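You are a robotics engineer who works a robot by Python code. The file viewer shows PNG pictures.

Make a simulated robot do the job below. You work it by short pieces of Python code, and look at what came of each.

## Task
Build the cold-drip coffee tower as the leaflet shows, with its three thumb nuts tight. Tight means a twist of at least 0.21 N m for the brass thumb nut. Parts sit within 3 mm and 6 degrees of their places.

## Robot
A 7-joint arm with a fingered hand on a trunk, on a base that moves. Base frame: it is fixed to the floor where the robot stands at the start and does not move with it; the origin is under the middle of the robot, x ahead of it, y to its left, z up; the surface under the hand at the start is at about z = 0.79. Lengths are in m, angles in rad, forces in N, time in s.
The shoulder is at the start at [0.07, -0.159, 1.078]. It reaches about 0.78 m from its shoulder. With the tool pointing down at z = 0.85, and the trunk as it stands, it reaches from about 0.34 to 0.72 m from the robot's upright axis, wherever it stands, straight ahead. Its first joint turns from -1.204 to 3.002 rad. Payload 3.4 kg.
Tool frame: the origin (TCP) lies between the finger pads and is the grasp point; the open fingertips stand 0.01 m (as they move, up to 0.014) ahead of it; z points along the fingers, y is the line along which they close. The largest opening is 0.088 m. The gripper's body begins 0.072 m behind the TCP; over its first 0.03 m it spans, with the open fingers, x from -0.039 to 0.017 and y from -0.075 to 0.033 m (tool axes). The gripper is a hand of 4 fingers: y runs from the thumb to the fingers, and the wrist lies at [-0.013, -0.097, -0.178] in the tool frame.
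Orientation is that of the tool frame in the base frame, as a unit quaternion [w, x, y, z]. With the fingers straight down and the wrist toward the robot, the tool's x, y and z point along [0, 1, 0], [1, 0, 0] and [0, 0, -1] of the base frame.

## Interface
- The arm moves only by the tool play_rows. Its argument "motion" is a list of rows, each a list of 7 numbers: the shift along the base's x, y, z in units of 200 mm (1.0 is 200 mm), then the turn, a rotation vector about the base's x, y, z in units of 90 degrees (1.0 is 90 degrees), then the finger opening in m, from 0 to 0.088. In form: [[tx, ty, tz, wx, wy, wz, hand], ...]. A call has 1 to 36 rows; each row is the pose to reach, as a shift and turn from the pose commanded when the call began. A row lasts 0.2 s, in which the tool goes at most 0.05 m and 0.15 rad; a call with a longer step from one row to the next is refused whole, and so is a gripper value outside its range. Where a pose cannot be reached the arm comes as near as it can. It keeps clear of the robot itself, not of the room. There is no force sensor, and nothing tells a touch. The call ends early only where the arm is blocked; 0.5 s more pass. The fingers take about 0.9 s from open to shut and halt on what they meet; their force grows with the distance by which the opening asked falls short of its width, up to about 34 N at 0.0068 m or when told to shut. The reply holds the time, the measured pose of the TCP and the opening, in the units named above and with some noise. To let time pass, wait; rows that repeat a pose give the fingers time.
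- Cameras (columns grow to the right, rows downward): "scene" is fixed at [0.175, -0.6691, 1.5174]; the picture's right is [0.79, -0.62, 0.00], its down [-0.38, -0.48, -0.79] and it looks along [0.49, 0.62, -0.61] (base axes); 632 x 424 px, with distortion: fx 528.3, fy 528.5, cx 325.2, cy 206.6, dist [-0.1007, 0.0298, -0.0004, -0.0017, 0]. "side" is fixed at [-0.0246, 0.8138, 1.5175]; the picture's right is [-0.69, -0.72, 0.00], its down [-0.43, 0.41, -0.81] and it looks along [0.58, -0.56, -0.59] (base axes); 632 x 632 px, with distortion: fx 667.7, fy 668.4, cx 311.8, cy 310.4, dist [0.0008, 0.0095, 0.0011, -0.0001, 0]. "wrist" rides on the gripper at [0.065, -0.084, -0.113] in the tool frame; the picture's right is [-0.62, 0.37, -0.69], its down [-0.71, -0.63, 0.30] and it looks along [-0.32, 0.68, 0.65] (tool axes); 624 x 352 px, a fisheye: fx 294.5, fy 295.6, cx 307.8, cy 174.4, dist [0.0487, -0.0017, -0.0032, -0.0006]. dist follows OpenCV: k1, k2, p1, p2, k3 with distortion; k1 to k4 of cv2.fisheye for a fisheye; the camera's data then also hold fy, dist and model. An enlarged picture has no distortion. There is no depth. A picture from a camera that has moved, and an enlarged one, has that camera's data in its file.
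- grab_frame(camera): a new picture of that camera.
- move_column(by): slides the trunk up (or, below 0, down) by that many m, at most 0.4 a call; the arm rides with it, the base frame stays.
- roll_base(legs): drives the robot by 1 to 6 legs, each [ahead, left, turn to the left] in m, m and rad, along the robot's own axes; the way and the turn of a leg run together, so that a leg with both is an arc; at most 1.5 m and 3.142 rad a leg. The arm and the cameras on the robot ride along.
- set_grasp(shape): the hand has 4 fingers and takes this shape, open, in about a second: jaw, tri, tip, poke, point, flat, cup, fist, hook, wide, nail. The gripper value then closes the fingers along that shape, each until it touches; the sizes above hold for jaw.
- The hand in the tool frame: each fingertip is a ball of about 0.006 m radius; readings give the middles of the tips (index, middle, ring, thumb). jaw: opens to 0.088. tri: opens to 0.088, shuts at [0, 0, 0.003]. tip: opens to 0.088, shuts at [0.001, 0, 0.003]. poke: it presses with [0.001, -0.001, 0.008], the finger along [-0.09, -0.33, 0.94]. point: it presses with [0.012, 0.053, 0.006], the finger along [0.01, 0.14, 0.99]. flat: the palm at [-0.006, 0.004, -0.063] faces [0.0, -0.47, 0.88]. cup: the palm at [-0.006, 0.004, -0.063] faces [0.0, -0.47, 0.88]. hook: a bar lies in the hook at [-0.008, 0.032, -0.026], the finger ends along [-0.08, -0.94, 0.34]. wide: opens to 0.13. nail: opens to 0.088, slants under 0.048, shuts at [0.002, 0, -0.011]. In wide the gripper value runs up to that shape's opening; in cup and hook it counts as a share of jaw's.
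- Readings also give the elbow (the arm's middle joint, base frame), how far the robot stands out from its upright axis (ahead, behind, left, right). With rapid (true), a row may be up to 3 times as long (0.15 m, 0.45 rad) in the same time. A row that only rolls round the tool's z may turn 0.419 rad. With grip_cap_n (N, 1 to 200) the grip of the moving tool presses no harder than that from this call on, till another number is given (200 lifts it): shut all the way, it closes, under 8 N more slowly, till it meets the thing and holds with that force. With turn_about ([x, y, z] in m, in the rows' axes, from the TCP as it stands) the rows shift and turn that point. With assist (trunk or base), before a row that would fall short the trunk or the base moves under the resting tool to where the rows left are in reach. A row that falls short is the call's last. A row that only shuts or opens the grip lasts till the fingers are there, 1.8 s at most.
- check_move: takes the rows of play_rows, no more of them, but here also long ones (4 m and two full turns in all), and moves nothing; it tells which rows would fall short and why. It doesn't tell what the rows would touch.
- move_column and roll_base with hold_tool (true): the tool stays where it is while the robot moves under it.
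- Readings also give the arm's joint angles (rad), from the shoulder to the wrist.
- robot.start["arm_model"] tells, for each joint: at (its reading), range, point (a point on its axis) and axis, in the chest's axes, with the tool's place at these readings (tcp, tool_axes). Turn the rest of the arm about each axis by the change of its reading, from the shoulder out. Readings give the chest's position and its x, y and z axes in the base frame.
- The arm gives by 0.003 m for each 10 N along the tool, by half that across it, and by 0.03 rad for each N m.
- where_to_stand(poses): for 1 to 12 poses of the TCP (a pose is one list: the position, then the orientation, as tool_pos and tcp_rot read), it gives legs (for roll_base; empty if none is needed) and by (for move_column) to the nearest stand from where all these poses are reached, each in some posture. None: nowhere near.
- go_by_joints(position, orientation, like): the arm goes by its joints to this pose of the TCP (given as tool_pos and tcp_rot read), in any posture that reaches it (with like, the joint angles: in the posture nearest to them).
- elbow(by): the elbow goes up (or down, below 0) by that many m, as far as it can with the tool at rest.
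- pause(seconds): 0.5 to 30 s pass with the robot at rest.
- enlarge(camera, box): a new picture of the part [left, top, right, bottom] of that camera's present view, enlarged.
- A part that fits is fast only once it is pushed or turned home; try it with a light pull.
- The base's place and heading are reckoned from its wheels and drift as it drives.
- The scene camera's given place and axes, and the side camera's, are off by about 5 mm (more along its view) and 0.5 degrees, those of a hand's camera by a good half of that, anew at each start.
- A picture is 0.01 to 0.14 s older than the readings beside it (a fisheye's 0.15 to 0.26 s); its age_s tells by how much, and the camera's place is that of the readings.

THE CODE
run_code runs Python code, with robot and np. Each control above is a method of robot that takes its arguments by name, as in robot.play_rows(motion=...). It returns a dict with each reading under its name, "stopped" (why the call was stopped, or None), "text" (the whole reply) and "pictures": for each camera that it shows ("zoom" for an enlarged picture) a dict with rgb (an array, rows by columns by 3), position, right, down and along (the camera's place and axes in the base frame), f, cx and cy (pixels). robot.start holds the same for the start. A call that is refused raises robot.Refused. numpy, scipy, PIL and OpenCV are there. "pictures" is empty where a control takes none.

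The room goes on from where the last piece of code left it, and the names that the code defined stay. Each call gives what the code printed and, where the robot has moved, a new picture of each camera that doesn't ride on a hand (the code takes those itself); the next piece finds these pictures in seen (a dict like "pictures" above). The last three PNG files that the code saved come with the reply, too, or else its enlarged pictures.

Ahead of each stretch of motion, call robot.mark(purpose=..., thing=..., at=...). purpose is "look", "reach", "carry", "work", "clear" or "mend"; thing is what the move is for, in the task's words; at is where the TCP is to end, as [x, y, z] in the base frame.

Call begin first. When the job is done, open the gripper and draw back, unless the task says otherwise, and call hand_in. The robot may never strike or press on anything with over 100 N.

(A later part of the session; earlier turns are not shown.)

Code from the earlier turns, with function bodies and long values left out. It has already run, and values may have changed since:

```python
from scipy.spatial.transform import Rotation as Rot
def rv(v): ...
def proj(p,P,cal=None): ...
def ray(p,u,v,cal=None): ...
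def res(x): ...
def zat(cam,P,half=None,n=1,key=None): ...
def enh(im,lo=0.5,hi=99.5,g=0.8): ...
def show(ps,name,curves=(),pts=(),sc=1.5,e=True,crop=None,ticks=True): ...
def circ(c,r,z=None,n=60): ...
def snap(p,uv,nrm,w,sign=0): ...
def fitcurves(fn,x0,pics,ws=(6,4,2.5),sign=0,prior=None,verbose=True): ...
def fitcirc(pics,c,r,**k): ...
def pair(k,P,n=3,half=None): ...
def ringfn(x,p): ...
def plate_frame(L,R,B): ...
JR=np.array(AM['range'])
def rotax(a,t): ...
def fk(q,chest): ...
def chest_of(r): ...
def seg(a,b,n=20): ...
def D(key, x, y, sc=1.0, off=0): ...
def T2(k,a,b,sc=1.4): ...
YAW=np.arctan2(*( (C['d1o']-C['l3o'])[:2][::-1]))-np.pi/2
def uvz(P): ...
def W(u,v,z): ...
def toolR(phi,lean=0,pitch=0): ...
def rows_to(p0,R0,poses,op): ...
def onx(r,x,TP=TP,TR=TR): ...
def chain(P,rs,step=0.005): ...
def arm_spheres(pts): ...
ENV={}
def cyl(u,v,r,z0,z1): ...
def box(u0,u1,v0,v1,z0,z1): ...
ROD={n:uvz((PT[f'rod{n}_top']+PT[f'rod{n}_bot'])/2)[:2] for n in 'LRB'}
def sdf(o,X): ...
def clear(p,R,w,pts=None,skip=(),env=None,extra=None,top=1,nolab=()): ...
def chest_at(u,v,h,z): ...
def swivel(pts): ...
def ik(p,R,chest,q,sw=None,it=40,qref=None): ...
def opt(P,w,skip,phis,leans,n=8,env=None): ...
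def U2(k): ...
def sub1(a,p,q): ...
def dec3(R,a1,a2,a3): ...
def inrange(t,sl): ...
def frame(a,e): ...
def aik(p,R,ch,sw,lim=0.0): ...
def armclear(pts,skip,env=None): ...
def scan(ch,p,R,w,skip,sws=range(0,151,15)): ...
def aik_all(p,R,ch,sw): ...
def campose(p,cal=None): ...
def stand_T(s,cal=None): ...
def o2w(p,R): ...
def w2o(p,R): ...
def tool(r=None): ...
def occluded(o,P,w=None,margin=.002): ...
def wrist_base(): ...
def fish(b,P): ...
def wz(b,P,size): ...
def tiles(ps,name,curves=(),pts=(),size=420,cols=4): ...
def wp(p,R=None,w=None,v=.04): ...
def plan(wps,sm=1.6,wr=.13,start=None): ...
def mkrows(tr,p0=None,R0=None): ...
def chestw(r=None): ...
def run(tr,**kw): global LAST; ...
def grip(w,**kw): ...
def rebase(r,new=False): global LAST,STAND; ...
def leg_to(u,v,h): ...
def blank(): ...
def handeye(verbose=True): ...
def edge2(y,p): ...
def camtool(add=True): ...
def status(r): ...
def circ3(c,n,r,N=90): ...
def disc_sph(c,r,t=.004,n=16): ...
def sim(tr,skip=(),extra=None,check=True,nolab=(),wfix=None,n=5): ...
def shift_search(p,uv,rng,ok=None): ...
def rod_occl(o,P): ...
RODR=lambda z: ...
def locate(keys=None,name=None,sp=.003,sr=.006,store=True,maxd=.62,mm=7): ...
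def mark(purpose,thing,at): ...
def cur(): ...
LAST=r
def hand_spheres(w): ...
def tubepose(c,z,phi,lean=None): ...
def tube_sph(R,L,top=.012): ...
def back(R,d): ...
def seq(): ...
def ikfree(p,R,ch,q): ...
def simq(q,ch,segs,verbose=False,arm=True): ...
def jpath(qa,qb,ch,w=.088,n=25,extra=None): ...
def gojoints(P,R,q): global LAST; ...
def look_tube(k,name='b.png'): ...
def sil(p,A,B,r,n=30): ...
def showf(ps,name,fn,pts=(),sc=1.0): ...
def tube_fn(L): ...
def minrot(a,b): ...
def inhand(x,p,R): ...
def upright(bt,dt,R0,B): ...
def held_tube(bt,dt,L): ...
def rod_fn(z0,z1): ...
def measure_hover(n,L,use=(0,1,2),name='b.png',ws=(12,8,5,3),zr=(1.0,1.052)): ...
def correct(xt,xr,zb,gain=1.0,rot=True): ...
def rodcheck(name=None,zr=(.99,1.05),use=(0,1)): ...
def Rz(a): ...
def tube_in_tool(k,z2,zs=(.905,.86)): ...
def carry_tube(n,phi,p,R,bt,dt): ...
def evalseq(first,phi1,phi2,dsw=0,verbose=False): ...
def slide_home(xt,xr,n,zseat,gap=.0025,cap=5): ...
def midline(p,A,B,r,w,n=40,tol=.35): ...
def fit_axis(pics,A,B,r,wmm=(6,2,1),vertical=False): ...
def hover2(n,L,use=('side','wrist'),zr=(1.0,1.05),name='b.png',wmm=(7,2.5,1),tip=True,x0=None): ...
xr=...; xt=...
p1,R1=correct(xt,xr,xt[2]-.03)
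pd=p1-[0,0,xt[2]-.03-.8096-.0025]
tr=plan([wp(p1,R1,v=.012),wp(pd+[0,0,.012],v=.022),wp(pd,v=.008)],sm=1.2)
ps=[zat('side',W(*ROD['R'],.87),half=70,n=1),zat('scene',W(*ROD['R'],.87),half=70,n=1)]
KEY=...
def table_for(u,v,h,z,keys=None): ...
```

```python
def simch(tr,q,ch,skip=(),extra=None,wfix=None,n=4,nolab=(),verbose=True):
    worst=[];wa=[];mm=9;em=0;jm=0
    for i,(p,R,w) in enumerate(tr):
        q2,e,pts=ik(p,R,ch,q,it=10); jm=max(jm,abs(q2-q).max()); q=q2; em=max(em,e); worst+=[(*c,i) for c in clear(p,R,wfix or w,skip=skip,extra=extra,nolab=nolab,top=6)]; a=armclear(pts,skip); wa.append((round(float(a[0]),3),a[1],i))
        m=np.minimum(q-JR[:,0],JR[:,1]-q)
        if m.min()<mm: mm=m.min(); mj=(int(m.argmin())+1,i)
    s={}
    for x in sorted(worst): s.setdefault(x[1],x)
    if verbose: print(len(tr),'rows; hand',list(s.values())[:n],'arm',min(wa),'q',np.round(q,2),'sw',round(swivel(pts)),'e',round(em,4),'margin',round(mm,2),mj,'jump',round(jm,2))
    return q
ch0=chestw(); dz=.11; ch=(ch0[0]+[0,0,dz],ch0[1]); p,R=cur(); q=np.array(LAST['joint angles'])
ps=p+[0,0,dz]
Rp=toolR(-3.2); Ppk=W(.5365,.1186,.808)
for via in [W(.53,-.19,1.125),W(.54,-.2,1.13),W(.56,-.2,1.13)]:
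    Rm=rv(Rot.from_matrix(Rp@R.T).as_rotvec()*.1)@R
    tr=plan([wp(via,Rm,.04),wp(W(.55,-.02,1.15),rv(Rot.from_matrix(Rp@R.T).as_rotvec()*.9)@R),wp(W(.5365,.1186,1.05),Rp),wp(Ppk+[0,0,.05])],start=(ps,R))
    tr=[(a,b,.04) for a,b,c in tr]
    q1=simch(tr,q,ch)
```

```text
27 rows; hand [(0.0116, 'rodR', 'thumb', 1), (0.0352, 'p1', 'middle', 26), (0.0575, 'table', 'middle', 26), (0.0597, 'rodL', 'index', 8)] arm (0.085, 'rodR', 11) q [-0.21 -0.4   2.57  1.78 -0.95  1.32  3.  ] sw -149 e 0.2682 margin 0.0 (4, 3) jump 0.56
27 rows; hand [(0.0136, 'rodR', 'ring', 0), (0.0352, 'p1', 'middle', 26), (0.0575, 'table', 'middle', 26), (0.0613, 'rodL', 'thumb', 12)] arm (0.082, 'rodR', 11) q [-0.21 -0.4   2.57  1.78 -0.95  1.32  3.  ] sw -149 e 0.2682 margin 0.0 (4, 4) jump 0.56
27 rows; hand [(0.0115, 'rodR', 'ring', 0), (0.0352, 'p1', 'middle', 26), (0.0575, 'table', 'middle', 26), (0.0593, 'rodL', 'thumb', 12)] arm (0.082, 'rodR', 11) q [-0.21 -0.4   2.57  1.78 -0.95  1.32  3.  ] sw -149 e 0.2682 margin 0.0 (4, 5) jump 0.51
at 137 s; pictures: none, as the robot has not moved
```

```python
qs=ik(ps,R,ch,q)[0]; print(qs)
for nm,(P_,R_) in dict(start=(ps,R),p1hi=(W(.5365,.1186,1.05),Rp),p1=(Ppk,Rp),hov=KEY['hov'],pl1=KEY['pl1'],mid=(W(.55,-.02,1.15),Rp)).items():
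    for sw in (30,45,60,87):
        for s,m in aik(P_,R_,ch,sw,0.0): print(nm,sw,np.round(s,2),round(m,2))
```

```text
[1.7994 1.7525 1.099  2.2869 2.5314 0.4998 0.561 ]
start 30 [ 2.83  0.76 -0.4   2.29  1.14 -0.8   2.22] 0.14
start 30 [ 2.83  0.76 -0.4   2.29 -2.    0.8  -0.92] 0.14
start 87 [ 1.82  1.75  1.08  2.29 -0.62 -0.5  -2.58] 0.23
start 87 [1.82 1.75 1.08 2.29 2.52 0.5  0.57] 0.23
p1hi 30 [ 2.45 -0.14  1.06  1.87 -1.47 -1.01  1.96] 0.26
p1hi 30 [ 2.45 -0.14  1.06  1.87  1.67  1.01 -1.18] 0.26
p1hi 45 [ 2.26 -0.05  1.19  1.87 -1.63 -1.22  1.97] 0.35
p1hi 45 [ 2.26 -0.05  1.19  1.87  1.51  1.22 -1.17] 0.35
p1hi 60 [ 2.05  0.02  1.33  1.87 -1.79 -1.43  1.94] 0.42
p1hi 60 [ 2.05  0.02  1.33  1.87  1.35  1.43 -1.2 ] 0.42
p1hi 87 [ 1.67  0.05  1.62  1.87 -2.08 -1.77  1.81] 0.23
p1hi 87 [ 1.67  0.05  1.62  1.87  1.06  1.77 -1.34] 0.23
p1 45 [ 1.73 -0.35  0.74  1.63 -2.13 -1.05  2.38] 0.05
p1 45 [ 1.73 -0.35  0.74  1.63  1.01  1.05 -0.77] 0.05
p1 60 [ 1.58 -0.22  0.87  1.63 -2.26 -1.2   2.26] 0.19
p1 60 [ 1.58 -0.22  0.87  1.63  0.88  1.2  -0.89] 0.19
p1 87 [ 1.29 -0.03  1.15  1.63 -2.53 -1.43  2.  ] 0.34
p1 87 [ 1.29 -0.03  1.15  1.63  0.61  1.43 -1.14] 0.37
hov 45 [ 2.84  0.7   0.53  2.4  -1.67 -0.83  1.49] 0.11
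hov 45 [ 2.84  0.7   0.53  2.4   1.47  0.83 -1.65] 0.11
hov 60 [ 2.63  0.9   0.77  2.4  -1.75 -1.07  1.45] 0.11
hov 60 [ 2.63  0.9   0.77  2.4   1.39  1.07 -1.69] 0.11
hov 60 [-0.51  2.25 -2.38  2.4  -1.75 -1.07  1.45] 0.11
hov 60 [-0.51  2.25 -2.38  2.4   1.39  1.07 -1.69] 0.11
hov 87 [ 1.87  1.08  1.57  2.4  -1.91 -1.48  1.33] 0.11
hov 87 [ 1.87  1.08  1.57  2.4   1.23  1.48 -1.81] 0.11
pl1 30 [ 2.43  0.39  0.33  2.41 -2.51 -0.72  2.33] 0.11
pl1 30 [ 2.43  0.39  0.33  2.41  0.63  0.72 -0.82] 0.11
pl1 45 [ 2.32  0.62  0.46  2.41 -2.43 -0.87  2.06] 0.11
pl1 45 [ 2.32  0.62  0.46  2.41  0.71  0.87 -1.08] 0.11
pl1 60 [ 2.15  0.83  0.66  2.41 -2.41 -1.03  1.84] 0.11
pl1 60 [ 2.15  0.83  0.66  2.41  0.73  1.03 -1.3 ] 0.11
pl1 60 [-0.99  2.31 -2.48  2.41 -2.41 -1.03  1.84] 0.09
pl1 60 [-0.99  2.31 -2.48  2.41  0.73  1.03 -1.3 ] 0.09
pl1 87 [ 1.49  1.08  1.36  2.41 -2.46 -1.32  1.49] 0.11
pl1 87 [ 1.49  1.08  1.36  2.41  0.68  1.32 -1.65] 0.11
mid 30 [ 2.8   0.33  0.88  2.13 -1.28 -0.95  1.55] 0.17
mid 30 [ 2.8   0.33  0.88  2.13  1.87  0.95 -1.6 ] 0.17
mid 45 [ 2.59  0.46  1.08  2.13 -1.44 -1.17  1.6 ] 0.38
mid 45 [ 2.59  0.46  1.08  2.13  1.7   1.17 -1.54] 0.38
mid 60 [ 2.34  0.54  1.32  2.13 -1.58 -1.39  1.61] 0.39
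mid 60 [ 2.34  0.54  1.32  2.13  1.56  1.39 -1.53] 0.39
mid 87 [ 1.85  0.55  1.8   2.13 -1.82 -1.79  1.56] 0.22
mid 87 [ 1.85  0.55  1.8   2.13  1.32  1.79 -1.58] 0.22
at 137 s; pictures: none, as the robot has not moved
```

```python
def plate_sph(Rg,pg,c,yaw,z0,z1):
    """spheres of a plate (centre c in table frame, yaw deg) in the tool frame at grasp"""
    out=[];a=np.radians(yaw);Q=np.array([[np.cos(a),-np.sin(a)],[np.sin(a),np.cos(a)]])
    for x in np.linspace(-.045,.07,9):
        for y in np.linspace(-.07,.07,11):
            if x in(-.045,.07) or abs(abs(y)-.07)<1e-6:
                uv=np.array(c)+Q@[x,y]; out.append([*((W(*uv,(z0+z1)/2)-pg)@Rg),.005])
    return np.array(out)
PS=plate_sph(Rp,Ppk,(.5765,.1164),-3.2,.803,.8123)
for via in [W(.55,-.205,1.11),W(.545,-.215,1.13),W(.55,-.21,1.15)]:
    tr=[(a,b,.035) for a,b,c in plan([wp(via,R)],start=(ps,R))]
    q1=simch(tr,qs,ch)
    for sw in (45,55):
      for zt in (1.0,1.08):
        qb=[s for s,m in aik(W(.5365,.1186,zt),Rp,ch,sw) if s[5]>0][0]
        o=jpath(q1,qb,ch,.04); print('   ',sw,zt,min(x[0] for x in o),[tuple(x[1]) for x in o[4::5]][:4])
for sw in (35,45,55,65):
    qb=[s for s,m in aik(W(.5365,.1186,1.0),Rp,ch,sw) if s[5]>0][0]; print('sw',sw)
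    tr=[(a,b,.04) for a,b,c in plan([wp(Ppk)],start=(W(.5365,.1186,1.0),Rp))]; q2=simch(tr,qb,ch,skip=('p1',))
    tr=[(a,b,.02) for a,b,c in plan([wp(Ppk+[0,0,.2]),wp(W(.54,.06,1.11)),wp(W(.5475,-.1375,1.11),toolR(0)),wp(KEY['hov'][0])],start=(Ppk,Rp))]; q3=simch(tr,q2,ch,skip=('p1',),extra=PS)
    tr=[(a,b,.02) for a,b,c in plan([wp(KEY['pl1'][0])],start=KEY['hov'])]; q4=simch(tr,q3,ch,skip=('p1',))
```

```text
4 rows; hand [(0.0112, 'rodR', 'index', 1), (0.0844, 'rodL', 'middle', 0), (0.09, 'rodB', 'middle', 0), (0.0972, 'tR', 'index', 0)] arm (0.146, 'rodR', 0) q [1.85 1.81 1.35 2.33 2.43 0.66 0.89] sw 95 e 0.0 margin 0.19 (4, 3) jump 0.13
    45 1.0 (-0.012, 'rodL', 'index') [(np.float64(0.571), np.float64(-0.14), np.float64(1.102)), (np.float64(0.578), np.float64(-0.056), np.float64(1.086)), (np.float64(0.567), np.float64(0.017), np.float64(1.06)), (np.float64(0.551), np.float64(0.074), np.float64(1.028))]
    45 1.08 (0.0165, 'rodL', 'index') [(np.float64(0.572), np.float64(-0.143), np.float64(1.118)), (np.float64(0.581), np.float64(-0.06), np.float64(1.124)), (np.float64(0.57), np.float64(0.016), np.float64(1.117)), (np.float64(0.552), np.float64(0.075), np.float64(1.099))]
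    55 1.0 (-0.01, 'rodL', 'palm') [(np.float64(0.569), np.float64(-0.144), np.float64(1.096)), (np.float64(0.576), np.float64(-0.067), np.float64(1.074)), (np.float64(0.569), np.float64(0.003), np.float64(1.047)), (np.float64(0.554), np.float64(0.063), np.float64(1.02))]
    55 1.08 (0.0055, 'rodL', 'middle') [(np.float64(0.57), np.float64(-0.146), np.float64(1.112)), (np.float64(0.579), np.float64(-0.069), np.float64(1.112)), (np.float64(0.572), np.float64(0.004), np.float64(1.104)), (np.float64(0.556), np.float64(0.065), np.float64(1.091))]
5 rows; hand [(0.0089, 'rodR', 'middle', 1), (0.0849, 'rodL', 'middle', 0), (0.0903, 'rodB', 'middle', 0), (0.0952, 'tR', 'index', 0)] arm (0.146, 'rodR', 0) q [1.87 1.84 1.41 2.31 2.44 0.73 0.94] sw 97 e 0.0002 margin 0.19 (4, 2) jump 0.13
    45 1.0 (-0.0075, 'rodL', 'index') [(np.float64(0.57), np.float64(-0.15), np.float64(1.12)), (np.float64(0.581), np.float64(-0.064), np.float64(1.101)), (np.float64(0.571), np.float64(0.014), np.float64(1.071)), (np.float64(0.553), np.float64(0.073), np.float64(1.034))]
    45 1.08 (0.0314, 'rodL', 'middle') [(np.float64(0.57), np.float64(-0.153), np.float64(1.136)), (np.float64(0.582), np.float64(-0.068), np.float64(1.139)), (np.float64(0.572), np.float64(0.012), np.float64(1.129)), (np.float64(0.553), np.float64(0.074), np.float64(1.106))]
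    55 1.0 (-0.0111, 'rodL', 'middle') [(np.float64(0.568), np.float64(-0.154), np.float64(1.113)), (np.float64(0.579), np.float64(-0.075), np.float64(1.089)), (np.float64(0.573), np.float64(-0.001), np.float64(1.058)), (np.float64(0.557), np.float64(0.062), np.float64(1.026))]
    55 1.08 (0.0184, 'rodL', 'middle') [(np.float64(0.569), np.float64(-0.157), np.float64(1.13)), (np.float64(0.581), np.float64(-0.077), np.float64(1.127)), (np.float64(0.575), np.float64(-0.001), np.float64(1.116)), (np.float64(0.558), np.float64(0.064), np.float64(1.097))]
5 rows; hand [(0.0103, 'rodR', 'index', 1), (0.0845, 'rodL', 'middle', 0), (0.0898, 'rodB', 'middle', 0), (0.0973, 'tR', 'index', 0)] arm (0.146, 'rodR', 0) q [1.9  1.8  1.46 2.3  2.43 0.74 1.02] sw 98 e 0.0002 margin 0.2 (4, 2) jump 0.14
    45 1.0 (0.0063, 'rodL', 'index') [(np.float64(0.575), np.float64(-0.144), np.float64(1.137)), (np.float64(0.584), np.float64(-0.057), np.float64(1.115)), (np.float64(0.573), np.float64(0.02), np.float64(1.081)), (np.float64(0.553), np.float64(0.078), np.float64(1.039))]
    45 1.08 (0.0449, 'rodL', 'middle') [(np.float64(0.574), np.float64(-0.147), np.float64(1.154)), (np.float64(0.584), np.float64(-0.061), np.float64(1.154)), (np.float64(0.573), np.float64(0.018), np.float64(1.138)), (np.float64(0.553), np.float64(0.078), np.float64(1.11))]
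    55 1.0 (-0.0067, 'rodL', 'middle') [(np.float64(0.573), np.float64(-0.149), np.float64(1.131)), (np.float64(0.584), np.float64(-0.069), np.float64(1.103)), (np.float64(0.576), np.float64(0.006), np.float64(1.068)), (np.float64(0.558), np.float64(0.067), np.float64(1.031))]
    55 1.08 (0.0315, 'rodL', 'middle') [(np.float64(0.573), np.float64(-0.151), np.float64(1.148)), (np.float64(0.584), np.float64(-0.071), np.float64(1.142)), (np.float64(0.576), np.float64(0.005), np.float64(1.126)), (np.float64(0.558), np.float64(0.068), np.float64(1.102))]
sw 35
7 rows; hand [(0.0075, 'table', 'middle', 6), (0.0812, 'p2', 'index', 6), (0.0829, 'nut1', 'ring', 6), (0.0877, 'nut2', 'ring', 6)] arm (0.085, 'rodL', 6) q [ 1.78 -0.4   0.69  1.63  1.06  0.99 -0.73] sw 40 e 0.0031 margin 0.0 (2, 4) jump 0.13
16 rows; hand [(0.0081, 'rodL', 'held', 15), (0.0082, 'rodR', 'held', 15), (0.0084, 'rodB', 'held', 15), (0.019, 'table', 'middle', 0)] arm (0.09, 'rodL', 0) q [ 2.56  0.94  0.84  2.4   1.37  1.12 -1.71] sw 64 e 0.0 margin 0.01 (2, 0) jump 0.15
6 rows; hand [(0.0169, 'rodR', 'ring', 3), (0.0209, 'funnel', 'middle', 5), (0.031, 'carafe2', 'middle', 5), (0.0367, 'tR', 'middle', 5)] arm (0.076, 'rodR', 5) q [ 2.14  0.83  0.67  2.41  0.73  1.04 -1.3 ] sw 60 e 0.0 margin 0.07 (4, 2) jump 0.16
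sw 45
7 rows; hand [(0.0075, 'table', 'middle', 6), (0.0812, 'p2', 'index', 6), (0.0829, 'nut1', 'ring', 6), (0.0877, 'nut2', 'ring', 6)] arm (0.076, 'rodL', 6) q [ 1.74 -0.36  0.73  1.63  1.03  1.04 -0.76] sw 44 e 0.0002 margin 0.04 (2, 6) jump 0.09
16 rows; hand [(0.0081, 'rodL', 'held', 15), (0.0082, 'rodR', 'held', 15), (0.0084, 'rodB', 'held', 15), (0.019, 'table', 'middle', 0)] arm (0.081, 'rodL', 0) q [ 2.49  0.97  0.91  2.4   1.35  1.17 -1.72] sw 67 e 0.0 margin 0.05 (2, 0) jump 0.15
6 rows; hand [(0.0169, 'rodR', 'ring', 3), (0.0209, 'funnel', 'middle', 5), (0.031, 'carafe2', 'middle', 5), (0.0367, 'tR', 'middle', 5)] arm (0.076, 'rodR', 5) q [ 2.1   0.87  0.72  2.41  0.73  1.07 -1.34] sw 63 e 0.0 margin 0.07 (4, 2) jump 0.16
sw 55
7 rows; hand [(0.0075, 'table', 'middle', 6), (0.0812, 'p2', 'index', 6), (0.0829, 'nut1', 'ring', 6), (0.0877, 'nut2', 'ring', 6)] arm (0.052, 'rodL', 6) q [ 1.64 -0.26  0.82  1.63  0.93  1.15 -0.84] sw 55 e 0.0002 margin 0.14 (2, 6) jump 0.08
16 rows; hand [(0.0081, 'rodL', 'held', 15), (0.0082, 'rodR', 'held', 15), (0.0084, 'rodB', 'held', 15), (0.019, 'table', 'middle', 0)] arm (0.056, 'rodL', 0) q [ 2.3   1.03  1.12  2.4   1.31  1.29 -1.75] sw 74 e 0.0 margin 0.11 (4, 15) jump 0.16
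6 rows; hand [(0.0169, 'rodR', 'ring', 3), (0.0209, 'funnel', 'middle', 5), (0.031, 'carafe2', 'middle', 5), (0.0367, 'tR', 'middle', 5)] arm (0.076, 'rodR', 5) q [ 1.94  0.96  0.88  2.41  0.73  1.15 -1.45] sw 71 e 0.0 margin 0.07 (4, 2) jump 0.15
sw 65
7 rows; hand [(0.0075, 'table', 'middle', 6), (0.0812, 'p2', 'index', 6), (0.0829, 'nut1', 'ring', 6), (0.0877, 'nut2', 'ring', 6)] arm (0.033, 'rodL', 6) q [ 1.53 -0.18  0.92  1.63  0.84  1.25 -0.93] sw 65 e 0.0002 margin 0.22 (2, 6) jump 0.07
16 rows; hand [(0.0081, 'rodL', 'held', 15), (0.0082, 'rodR', 'held', 15), (0.0084, 'rodB', 'held', 15), (0.019, 'table', 'middle', 0)] arm (0.036, 'rodL', 0) q [ 2.09  1.07  1.33  2.4   1.27  1.38 -1.78] sw 81 e 0.0003 margin 0.11 (4, 15) jump 0.16
6 rows; hand [(0.0169, 'rodR', 'ring', 3), (0.0209, 'funnel', 'middle', 5), (0.031, 'carafe2', 'middle', 5), (0.0367, 'tR', 'middle', 5)] arm (0.075, 'rodR', 5) q [ 1.77  1.03  1.07  2.41  0.71  1.22 -1.54] sw 78 e 0.0 margin 0.07 (4, 2) jump 0.14
at 137 s; pictures: none, as the robot has not moved
```

```python
p,R=cur(); mark('clear','dark tube',p+[0,0,.11])
grip(.036)
r=robot.move_column(by=.11); rebase(r); status(r); print(r['stopped'])
show([zat('side',W(*ROD['R'],.95),half=90,n=1),zat('scene',W(*ROD['R'],.9),half=70,n=1)],'b.png',curves=[circ(W(*ROD[k],.9346),.009,n=24) for k in 'LRB'],sc=1.2)
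```

```text
t 138.1 stopped None tcp(cam) [ 0.555  -0.196   0.9237] err cam [-1.1  1.8 -0.7] read [-1.6  1.  -0.2] deg [0.02 0.1  0.01] open 0.0349 q [1.796, 1.756, 1.103, 2.295, 2.524, 0.497, 0.571] sw 87 chest z 1.0773
t 139.9 stopped None tcp(cam) [ 0.5555 -0.1964  1.0336] err cam [-0.4 -0.1  0. ] read [0. 0. 0.] deg [-0.01 -0.17 -0.01] open 0.0344 q [1.682, 1.749, 1.22, 2.299, 2.557, 0.49, 0.555] sw 86 chest z 1.1834
None
at 140 s; pictures: scene, side, b.png
```

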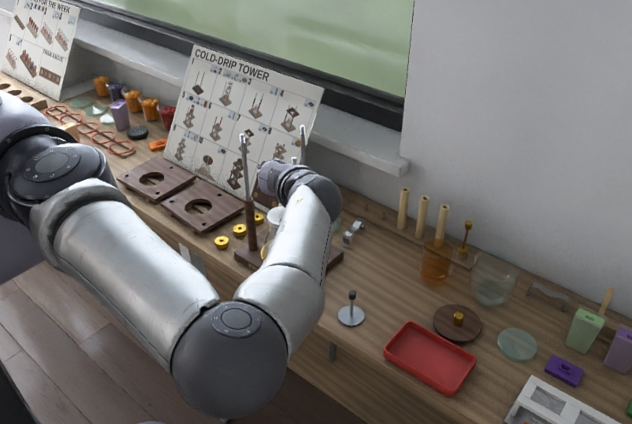

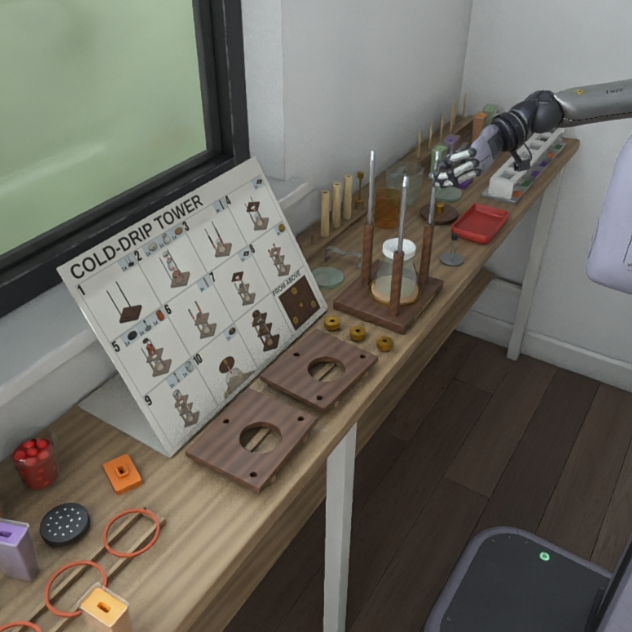

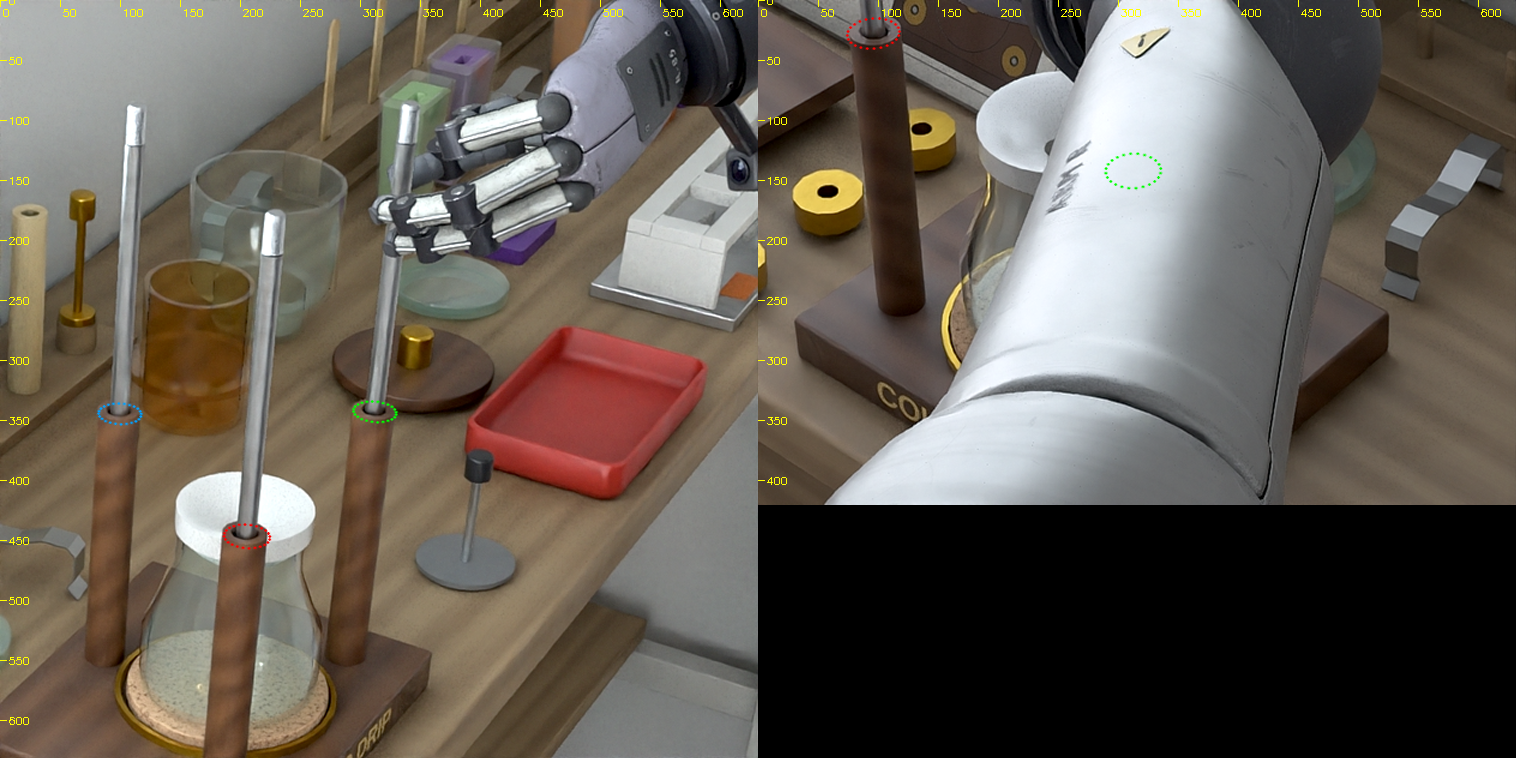

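```python
p,R=cur(); Phi=W(.5365,.1186,1.07)
mark('reach','plate',Ppk)
tr=plan([wp(W(.551,-.199,1.085),R,.04),wp(W(.55,-.205,1.15),R)],sm=1.0)
if sim(tr):
    run(tr)
    ch=chestw(); q1=np.array(LAST['joint angles'])
    qb=[s for s,m in aik(Phi,Rp,ch,50) if s[5]>0][0]
    o=jpath(q1,qb,ch,.04); c=min(x[0] for x in o); print(c,np.round(qb,2))
    if c[0]>.025: gojoints(Phi,Rp,qb)
```

```text
4 rows; hand [(0.0144, 'rodR', 'thumb', 0), (0.0817, 'rodL', 'middle', 0), (0.0907, 'rodB', 'middle', 0), (0.1068, 'tR', 'index', 0), (0.1339, 'funnel', 'index', 0)] arm (0.149, 'rodR', 0) q [1.78 1.78 1.57 2.31 2.45 0.72 1.03] sw 97 e 0.0 limit margin 0.18 (4, 1)
check: every row is in reach
t 141.3 stopped None tcp(cam) [ 0.5508 -0.206   1.1494] err cam [ 0.8 -1.  -0.6] read [ 1.3 -1.2  1.7] deg [-0.24  0.03 -0.05] open 0.0387 q [1.82, 1.784, 1.545, 2.306, 2.44, 0.733, 1.044] sw 98 chest z 1.1831
(0.0364, 'rodL', 'index') [ 2.23 -0.    1.27  1.86  1.51  1.32 -1.23]
t 145.5 stopped None tcp(cam) [0.5353 0.1182 1.0695] err cam [-1.2 -0.4 -0.5] read [-0.2 -0.1  0.2] deg [0.04 0.2  0.04] open 0.0387 q [2.241, -0.002, 1.269, 1.868, 1.518, 1.304, -1.227] sw 49 chest z 1.1833
at 146 s; pictures: scene, side
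```

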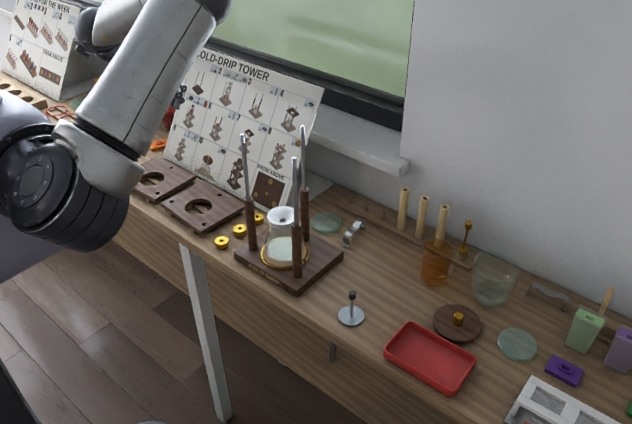

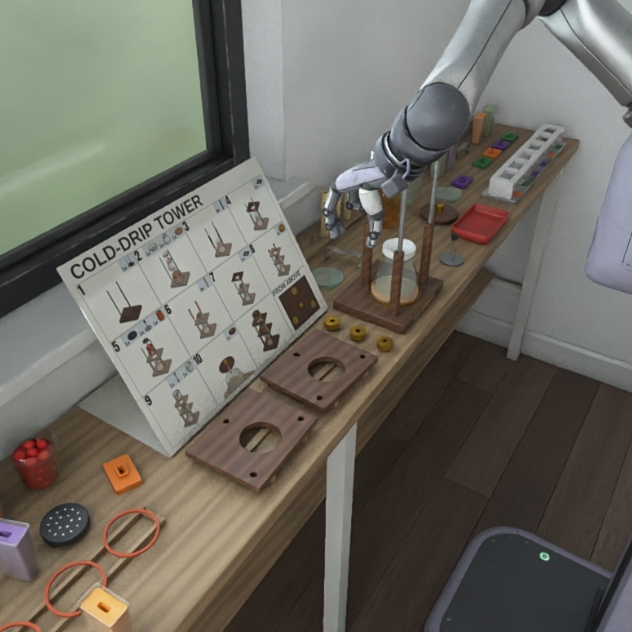

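```python
HOLES={'L':(-.03,.06),'R':(-.03,-.06),'B':(.06,0)}
PT=[.0095]
def plate_pose(x):
    """x: u,v,z(top centre, table frame), yaw, tilt about u, tilt about v (rad)"""
    return W(x[0],x[1],x[2]),rv([0,0,YAW+x[3]])@rv([x[4],x[5],0])
def seg(a,b,n=14,m=.08):
    a=np.array(a,float);b=np.array(b,float); return a+(b-a)*np.linspace(m,1-m,n)[:,None]
def plate_fn(small=True,bottom=True,t=None):
    def fn(x,p):
        P,R=plate_pose(x); o,_=campose(p); ol=(o-P)@R; th=t or (x[6] if len(x)>6 else PT[0])
        K=[(-.05,-.075),(.075,-.075),(.075,.075),(-.05,.075)]; N=[(0,-1),(1,0),(0,1),(-1,0)]; out=[]
        for i in range(4):
            a,b=K[i],K[(i+1)%4]; out.append(seg([*a,0],[*b,0],20))
        an=np.linspace(0,2*np.pi,48); out.append(np.stack([.03*np.cos(an),.03*np.sin(an),0*an],1))
        if small:
            an=np.linspace(0,2*np.pi,20)
            for h in HOLES.values(): out.append(np.stack([h[0]+.0048*np.cos(an),h[1]+.0048*np.sin(an),0*an],1))
        if bottom:
            if 'vis_e' not in p: p['vis_e']=[i for i in range(4) if (ol[:2]-K[i])@N[i]>0.02]
            for i in p['vis_e']:
                a,b=K[i],K[(i+1)%4]; out.append(seg([*a,-th],[*b,-th],20))
        return [c@R.T+P for c in out]
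    return fn
xp=np.array([.5765,.1164,.8123,np.radians(-3.2),0,0,.0095])
ps=pair('p1',W(.585,.1164,.81),n=3,half=66)
fn=plate_fn()
xp1=fitcurves(fn,xp,ps,ws=(5,3,2)); print(np.degrees(xp1[3:6]))
showf(ps,'a.png',lambda p:fn(xp1,p),sc=1.5)
b=locate(name=None)
z=wz(b,W(.575,.1164,.81),.1)
showf([z],'b.png',lambda p:fn(xp1,p),sc=1.5)
```

```text
fit [ 0.5765  0.1163  0.8123 -0.0561 -0.0001 -0.0016  0.0095] med 0.24 n 455
[-3.2122 -0.0038 -0.0905]
locate: tcp off (u,v,z) mm [ 1.5  2.1 -0.8] rot deg [-0.04  0.07 -0.05] sd [0.5 0.4 0.2] {'nut1': 0.2, 'nut2': 0.2, 'nut3': 0.2, 'p1_R': 0.1, 'p1_L': 0.1, 'p1_B': 0.2, 'p2_R': 0.1, 'p2_L': 0.1, 'p2_B': 0.4, 'ring': 0.1, 'funnel': 0.2}
at 146 s; pictures: a.png, b.png
```

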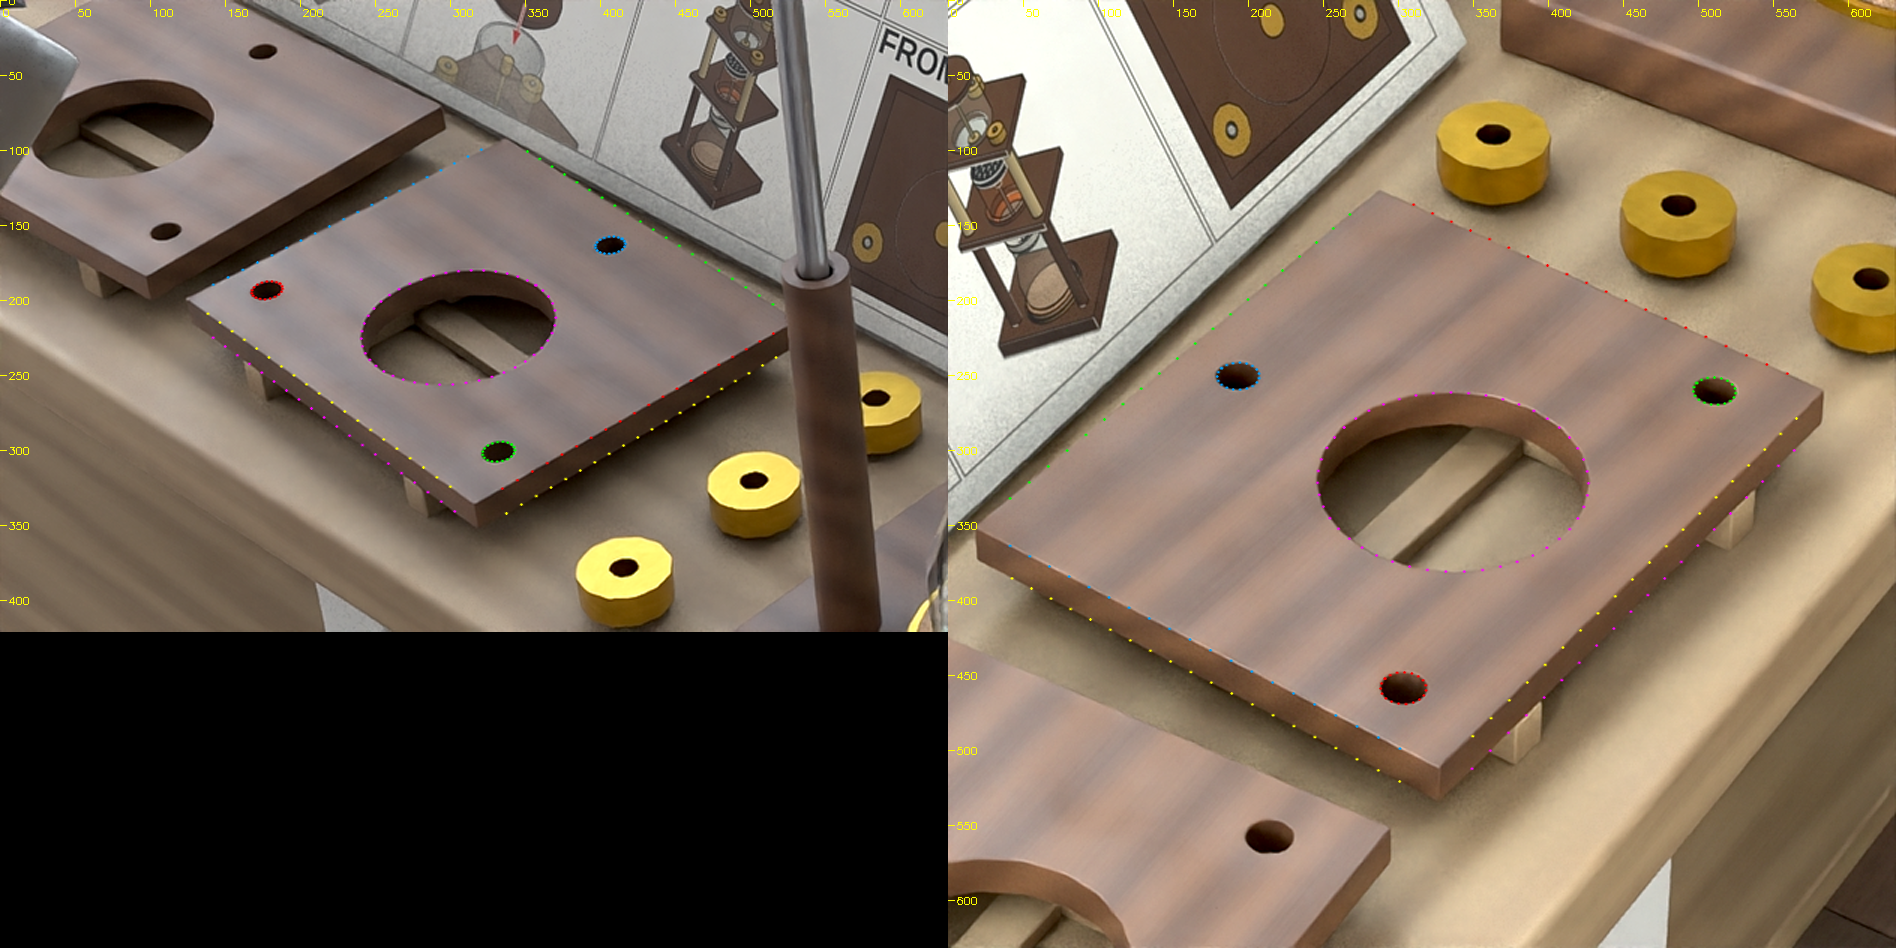

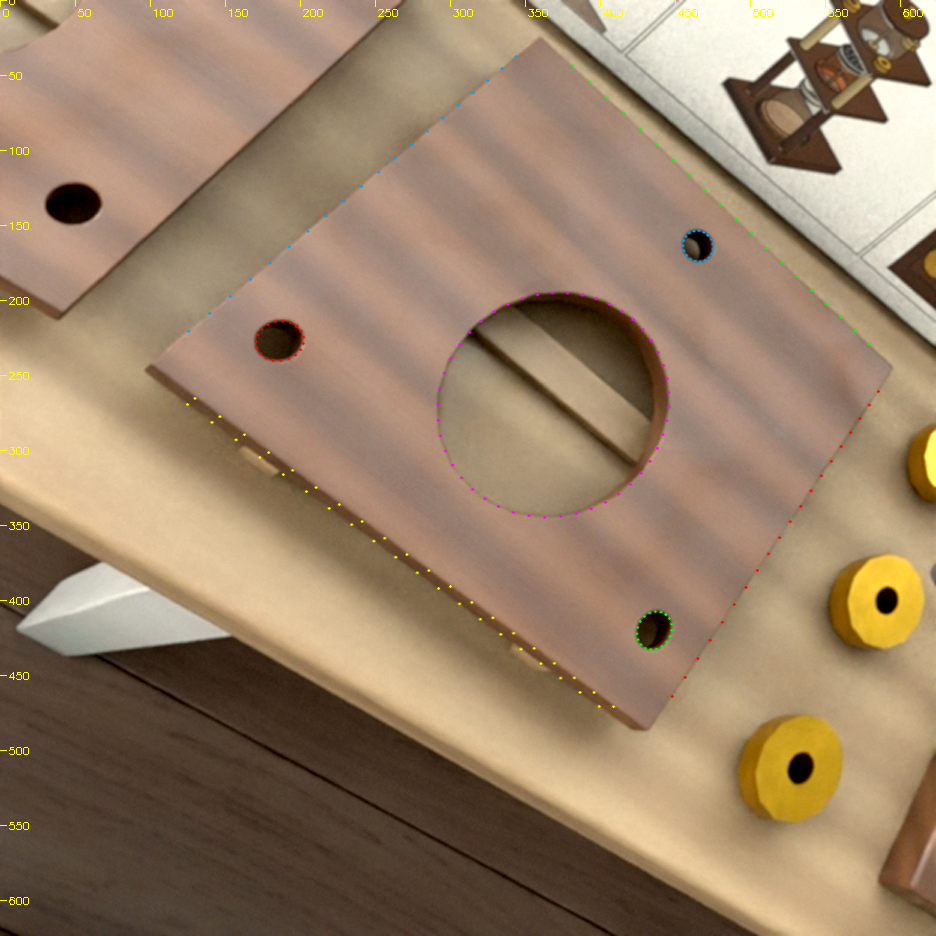

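```python
PT[0]=.0098
Pp,Rpl=plate_pose(xp1); Rp=toolR(np.degrees(xp1[3]),0,1.5)
Ppk=Pp+Rpl@np.array([-.038,0.0005,0]); Ppk[2]=.8108
tr=plan([wp(Ppk+[0,0,.06],Rp,.04),wp(Ppk+[0,0,.022],v=.02)],sm=1.2)
sim(tr)
# dry check of the later carry
t2=plan([wp(Ppk),wp(Ppk+[0,0,.2]),wp(W(.54,.06,1.11)),wp(W(.5495,-.1375,1.11),toolR(0,0,3)),wp(W(.5495,-.1375,.943))]); sim(t2,skip=('p1',),wfix=.021)
```

```text
9 rows; hand [(0.0107, 'p1', 'middle', 8), (0.033, 'table', 'middle', 8), (0.0849, 'p2', 'index', 8), (0.0955, 'nut1', 'ring', 8), (0.0986, 'nut2', 'middle', 8)] arm (0.079, 'rodL', 8) q [ 1.79 -0.31  0.81  1.7   1.02  1.11 -0.78] sw 47 e 0.0001 limit margin 0.1 (2, 8)
check: every row is in reach
26 rows; hand [(0.0168, 'rodR', 'ring', 23), (0.0248, 'funnel', 'middle', 25), (0.0272, 'rodL', 'middle', 18), (0.0317, 'table', 'middle', 7), (0.0349, 'carafe2', 'middle', 25)] arm (0.077, 'rodL', 7) q [ 2.06  0.92  0.76  2.44  0.67  1.12 -1.35] sw 66 e 0.0 limit margin 0.04 (4, 22)
check: every row is in reach
at 146 s; pictures: scene, side
```

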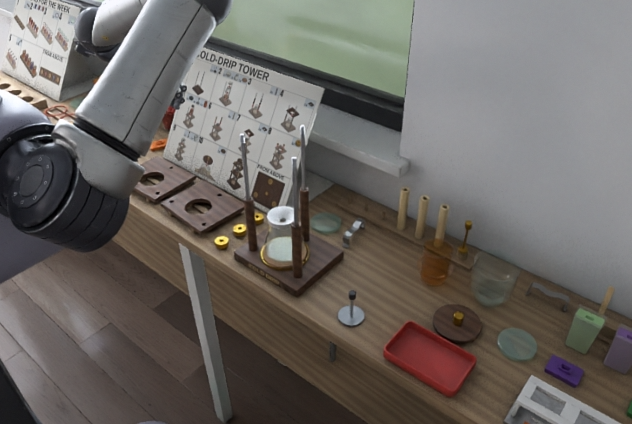

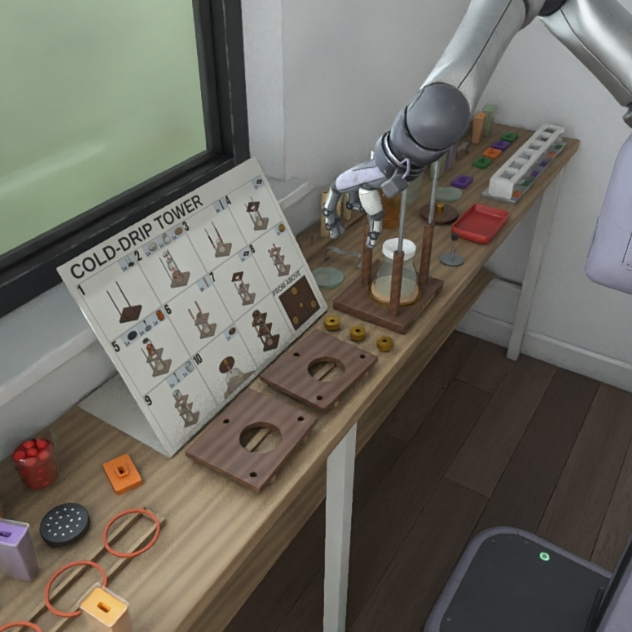

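```python
mark('reach','plate',Ppk)
r=run(tr); print(r['fingertips'])
b=locate()
pt,Rt=b['tool']; print('true tcp - goal',np.round(uvz(pt-Ppk)*1e3,1),np.degrees(uvz(Rot.from_matrix(Rt@Rp.T).as_rotvec())))
tips=np.array(r['fingertips'])@Rt.T+pt
ps=pair('x',Ppk+[0,0,.01],n=1,half=52)
show(ps+[wz(b,Ppk+[0,0,.005],.06)],'b.png',pts=list(tips),sc=1)
```

```text
t 147.8 stopped None tcp(cam) [0.5382 0.1182 0.832 ] err cam [-0.4 -0.7 -0.8] read [-0.4  0.3 -0.3] deg [ 0.18  0.11 -0.06] open 0.0387 q [1.682, -0.22, 0.888, 1.705, 0.93, 1.213, -0.853] sw 57 chest z 1.1862
[[0.0069, 0.0257, 0.0032], [-0.007, 0.026, 0.0042], [-0.0209, -0.0062, -0.0473], [0.0002, -0.0267, 0.0021]]
locate: tcp off (u,v,z) mm [0.8 0.3 2.3] rot deg [-0.09  0.09 -0.06] sd [0.3 0.6 0.5] {'nut1': 0.0, 'p1_L': 0.0, 'p1_B': 0.0, 'p2_R': 0.0}
true tcp - goal [ 0.4 -0.4 23.4] [ 0.0904  0.2033 -0.1162]
at 148 s; pictures: scene, side, b.png
```

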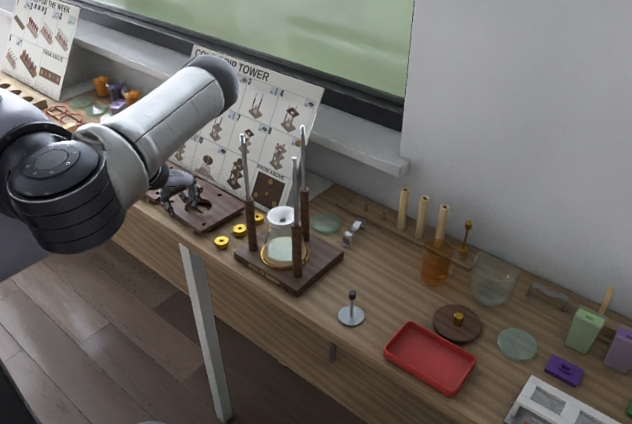

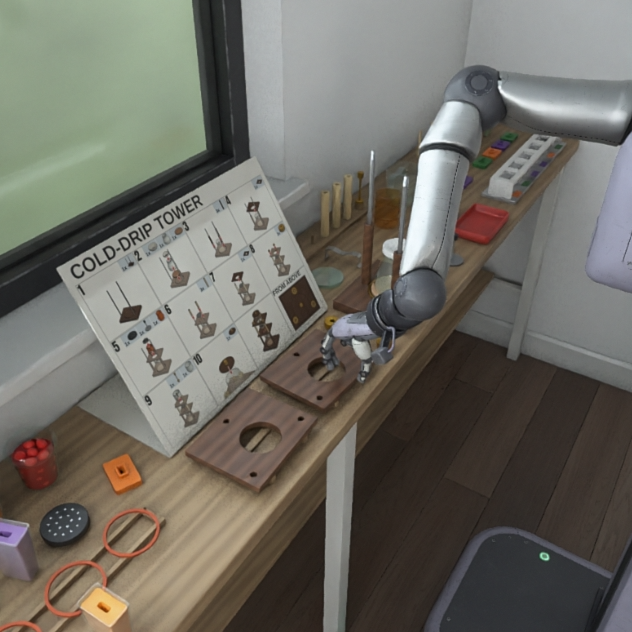

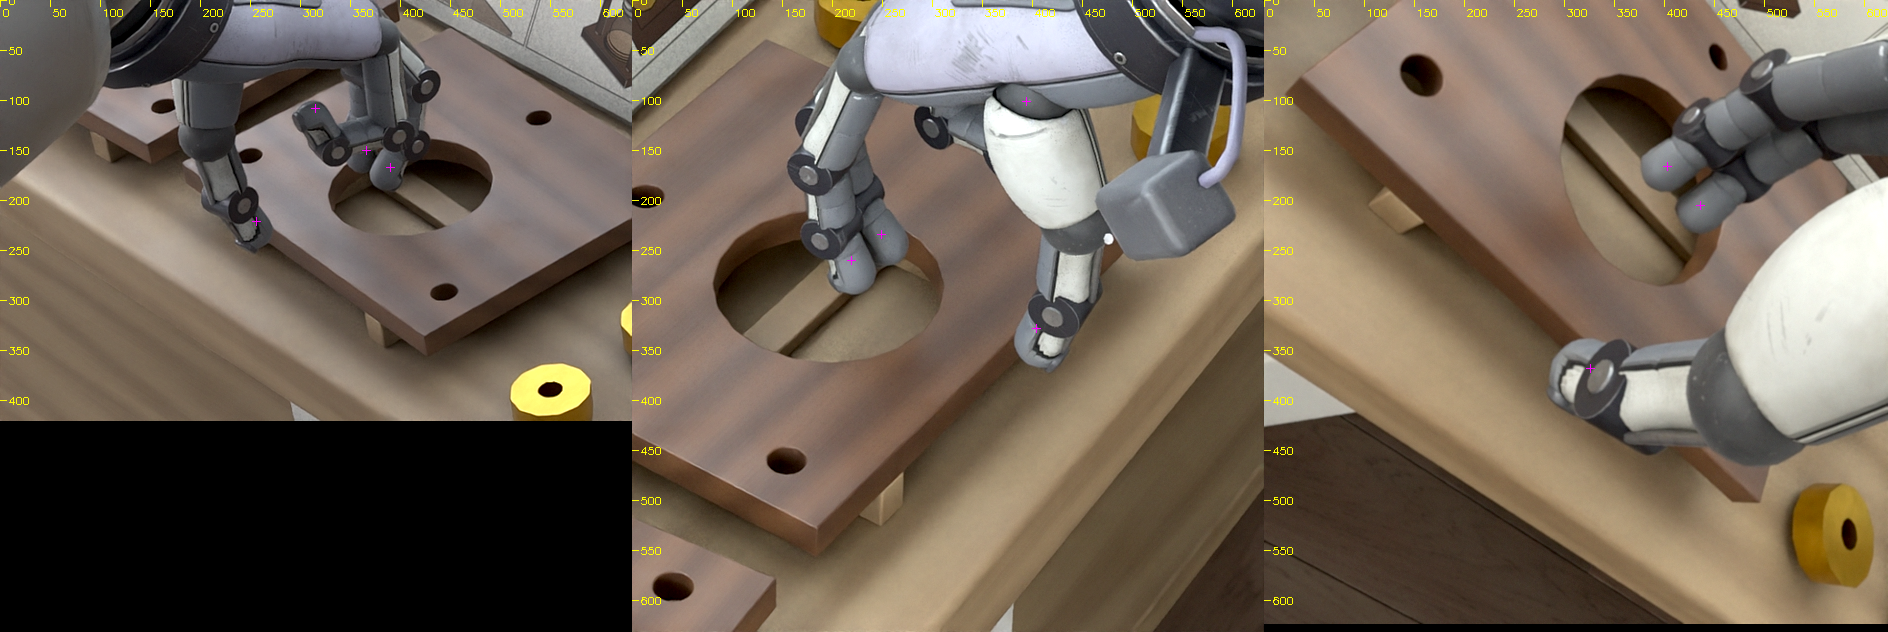

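```python
Pg=Ppk.copy(); Pg[2]=.8093
tr=plan([wp(Pg,Rp,.036,v=.01)],sm=1.0); run(tr)
r=grip(0.0,grip_cap_n=200); print(r['fingertips'])
b=wrist_base(); pt,Rt=o2w(*camtool(False)); tips=np.array(r['fingertips'])@Rt.T+pt
ps=pair('x',Ppk,n=2,half=52)
show(ps+[wz(b,Ppk,.035)],'b.png',pts=list(tips),sc=1)
```

```text
t 149.1 stopped None tcp(cam) [0.5375 0.118  0.8095] err cam [-1.1 -0.9  0.2] read [ 0.2 -0.3  0.2] deg [ 0.14  0.22 -0.04] open 0.0364 q [1.583, -0.208, 0.887, 1.656, 0.853, 1.237, -0.871] sw 61 chest z 1.185
t 151.0 stopped None tcp(cam) [0.538  0.1178 0.8094] err cam [-0.7 -1.1  0.1] read [ 0.4 -1.   1.3] deg [ 0.17  0.19 -0.08] open 0.0111 q [1.583, -0.206, 0.887, 1.656, 0.853, 1.237, -0.871] sw 61 chest z 1.185
[[0.0086, 0.0121, 0.0031], [-0.0067, 0.0127, 0.003], [-0.0212, -0.0067, -0.051], [0.0021, -0.0138, 0.0011]]
at 151 s; pictures: scene, side, b.png
```

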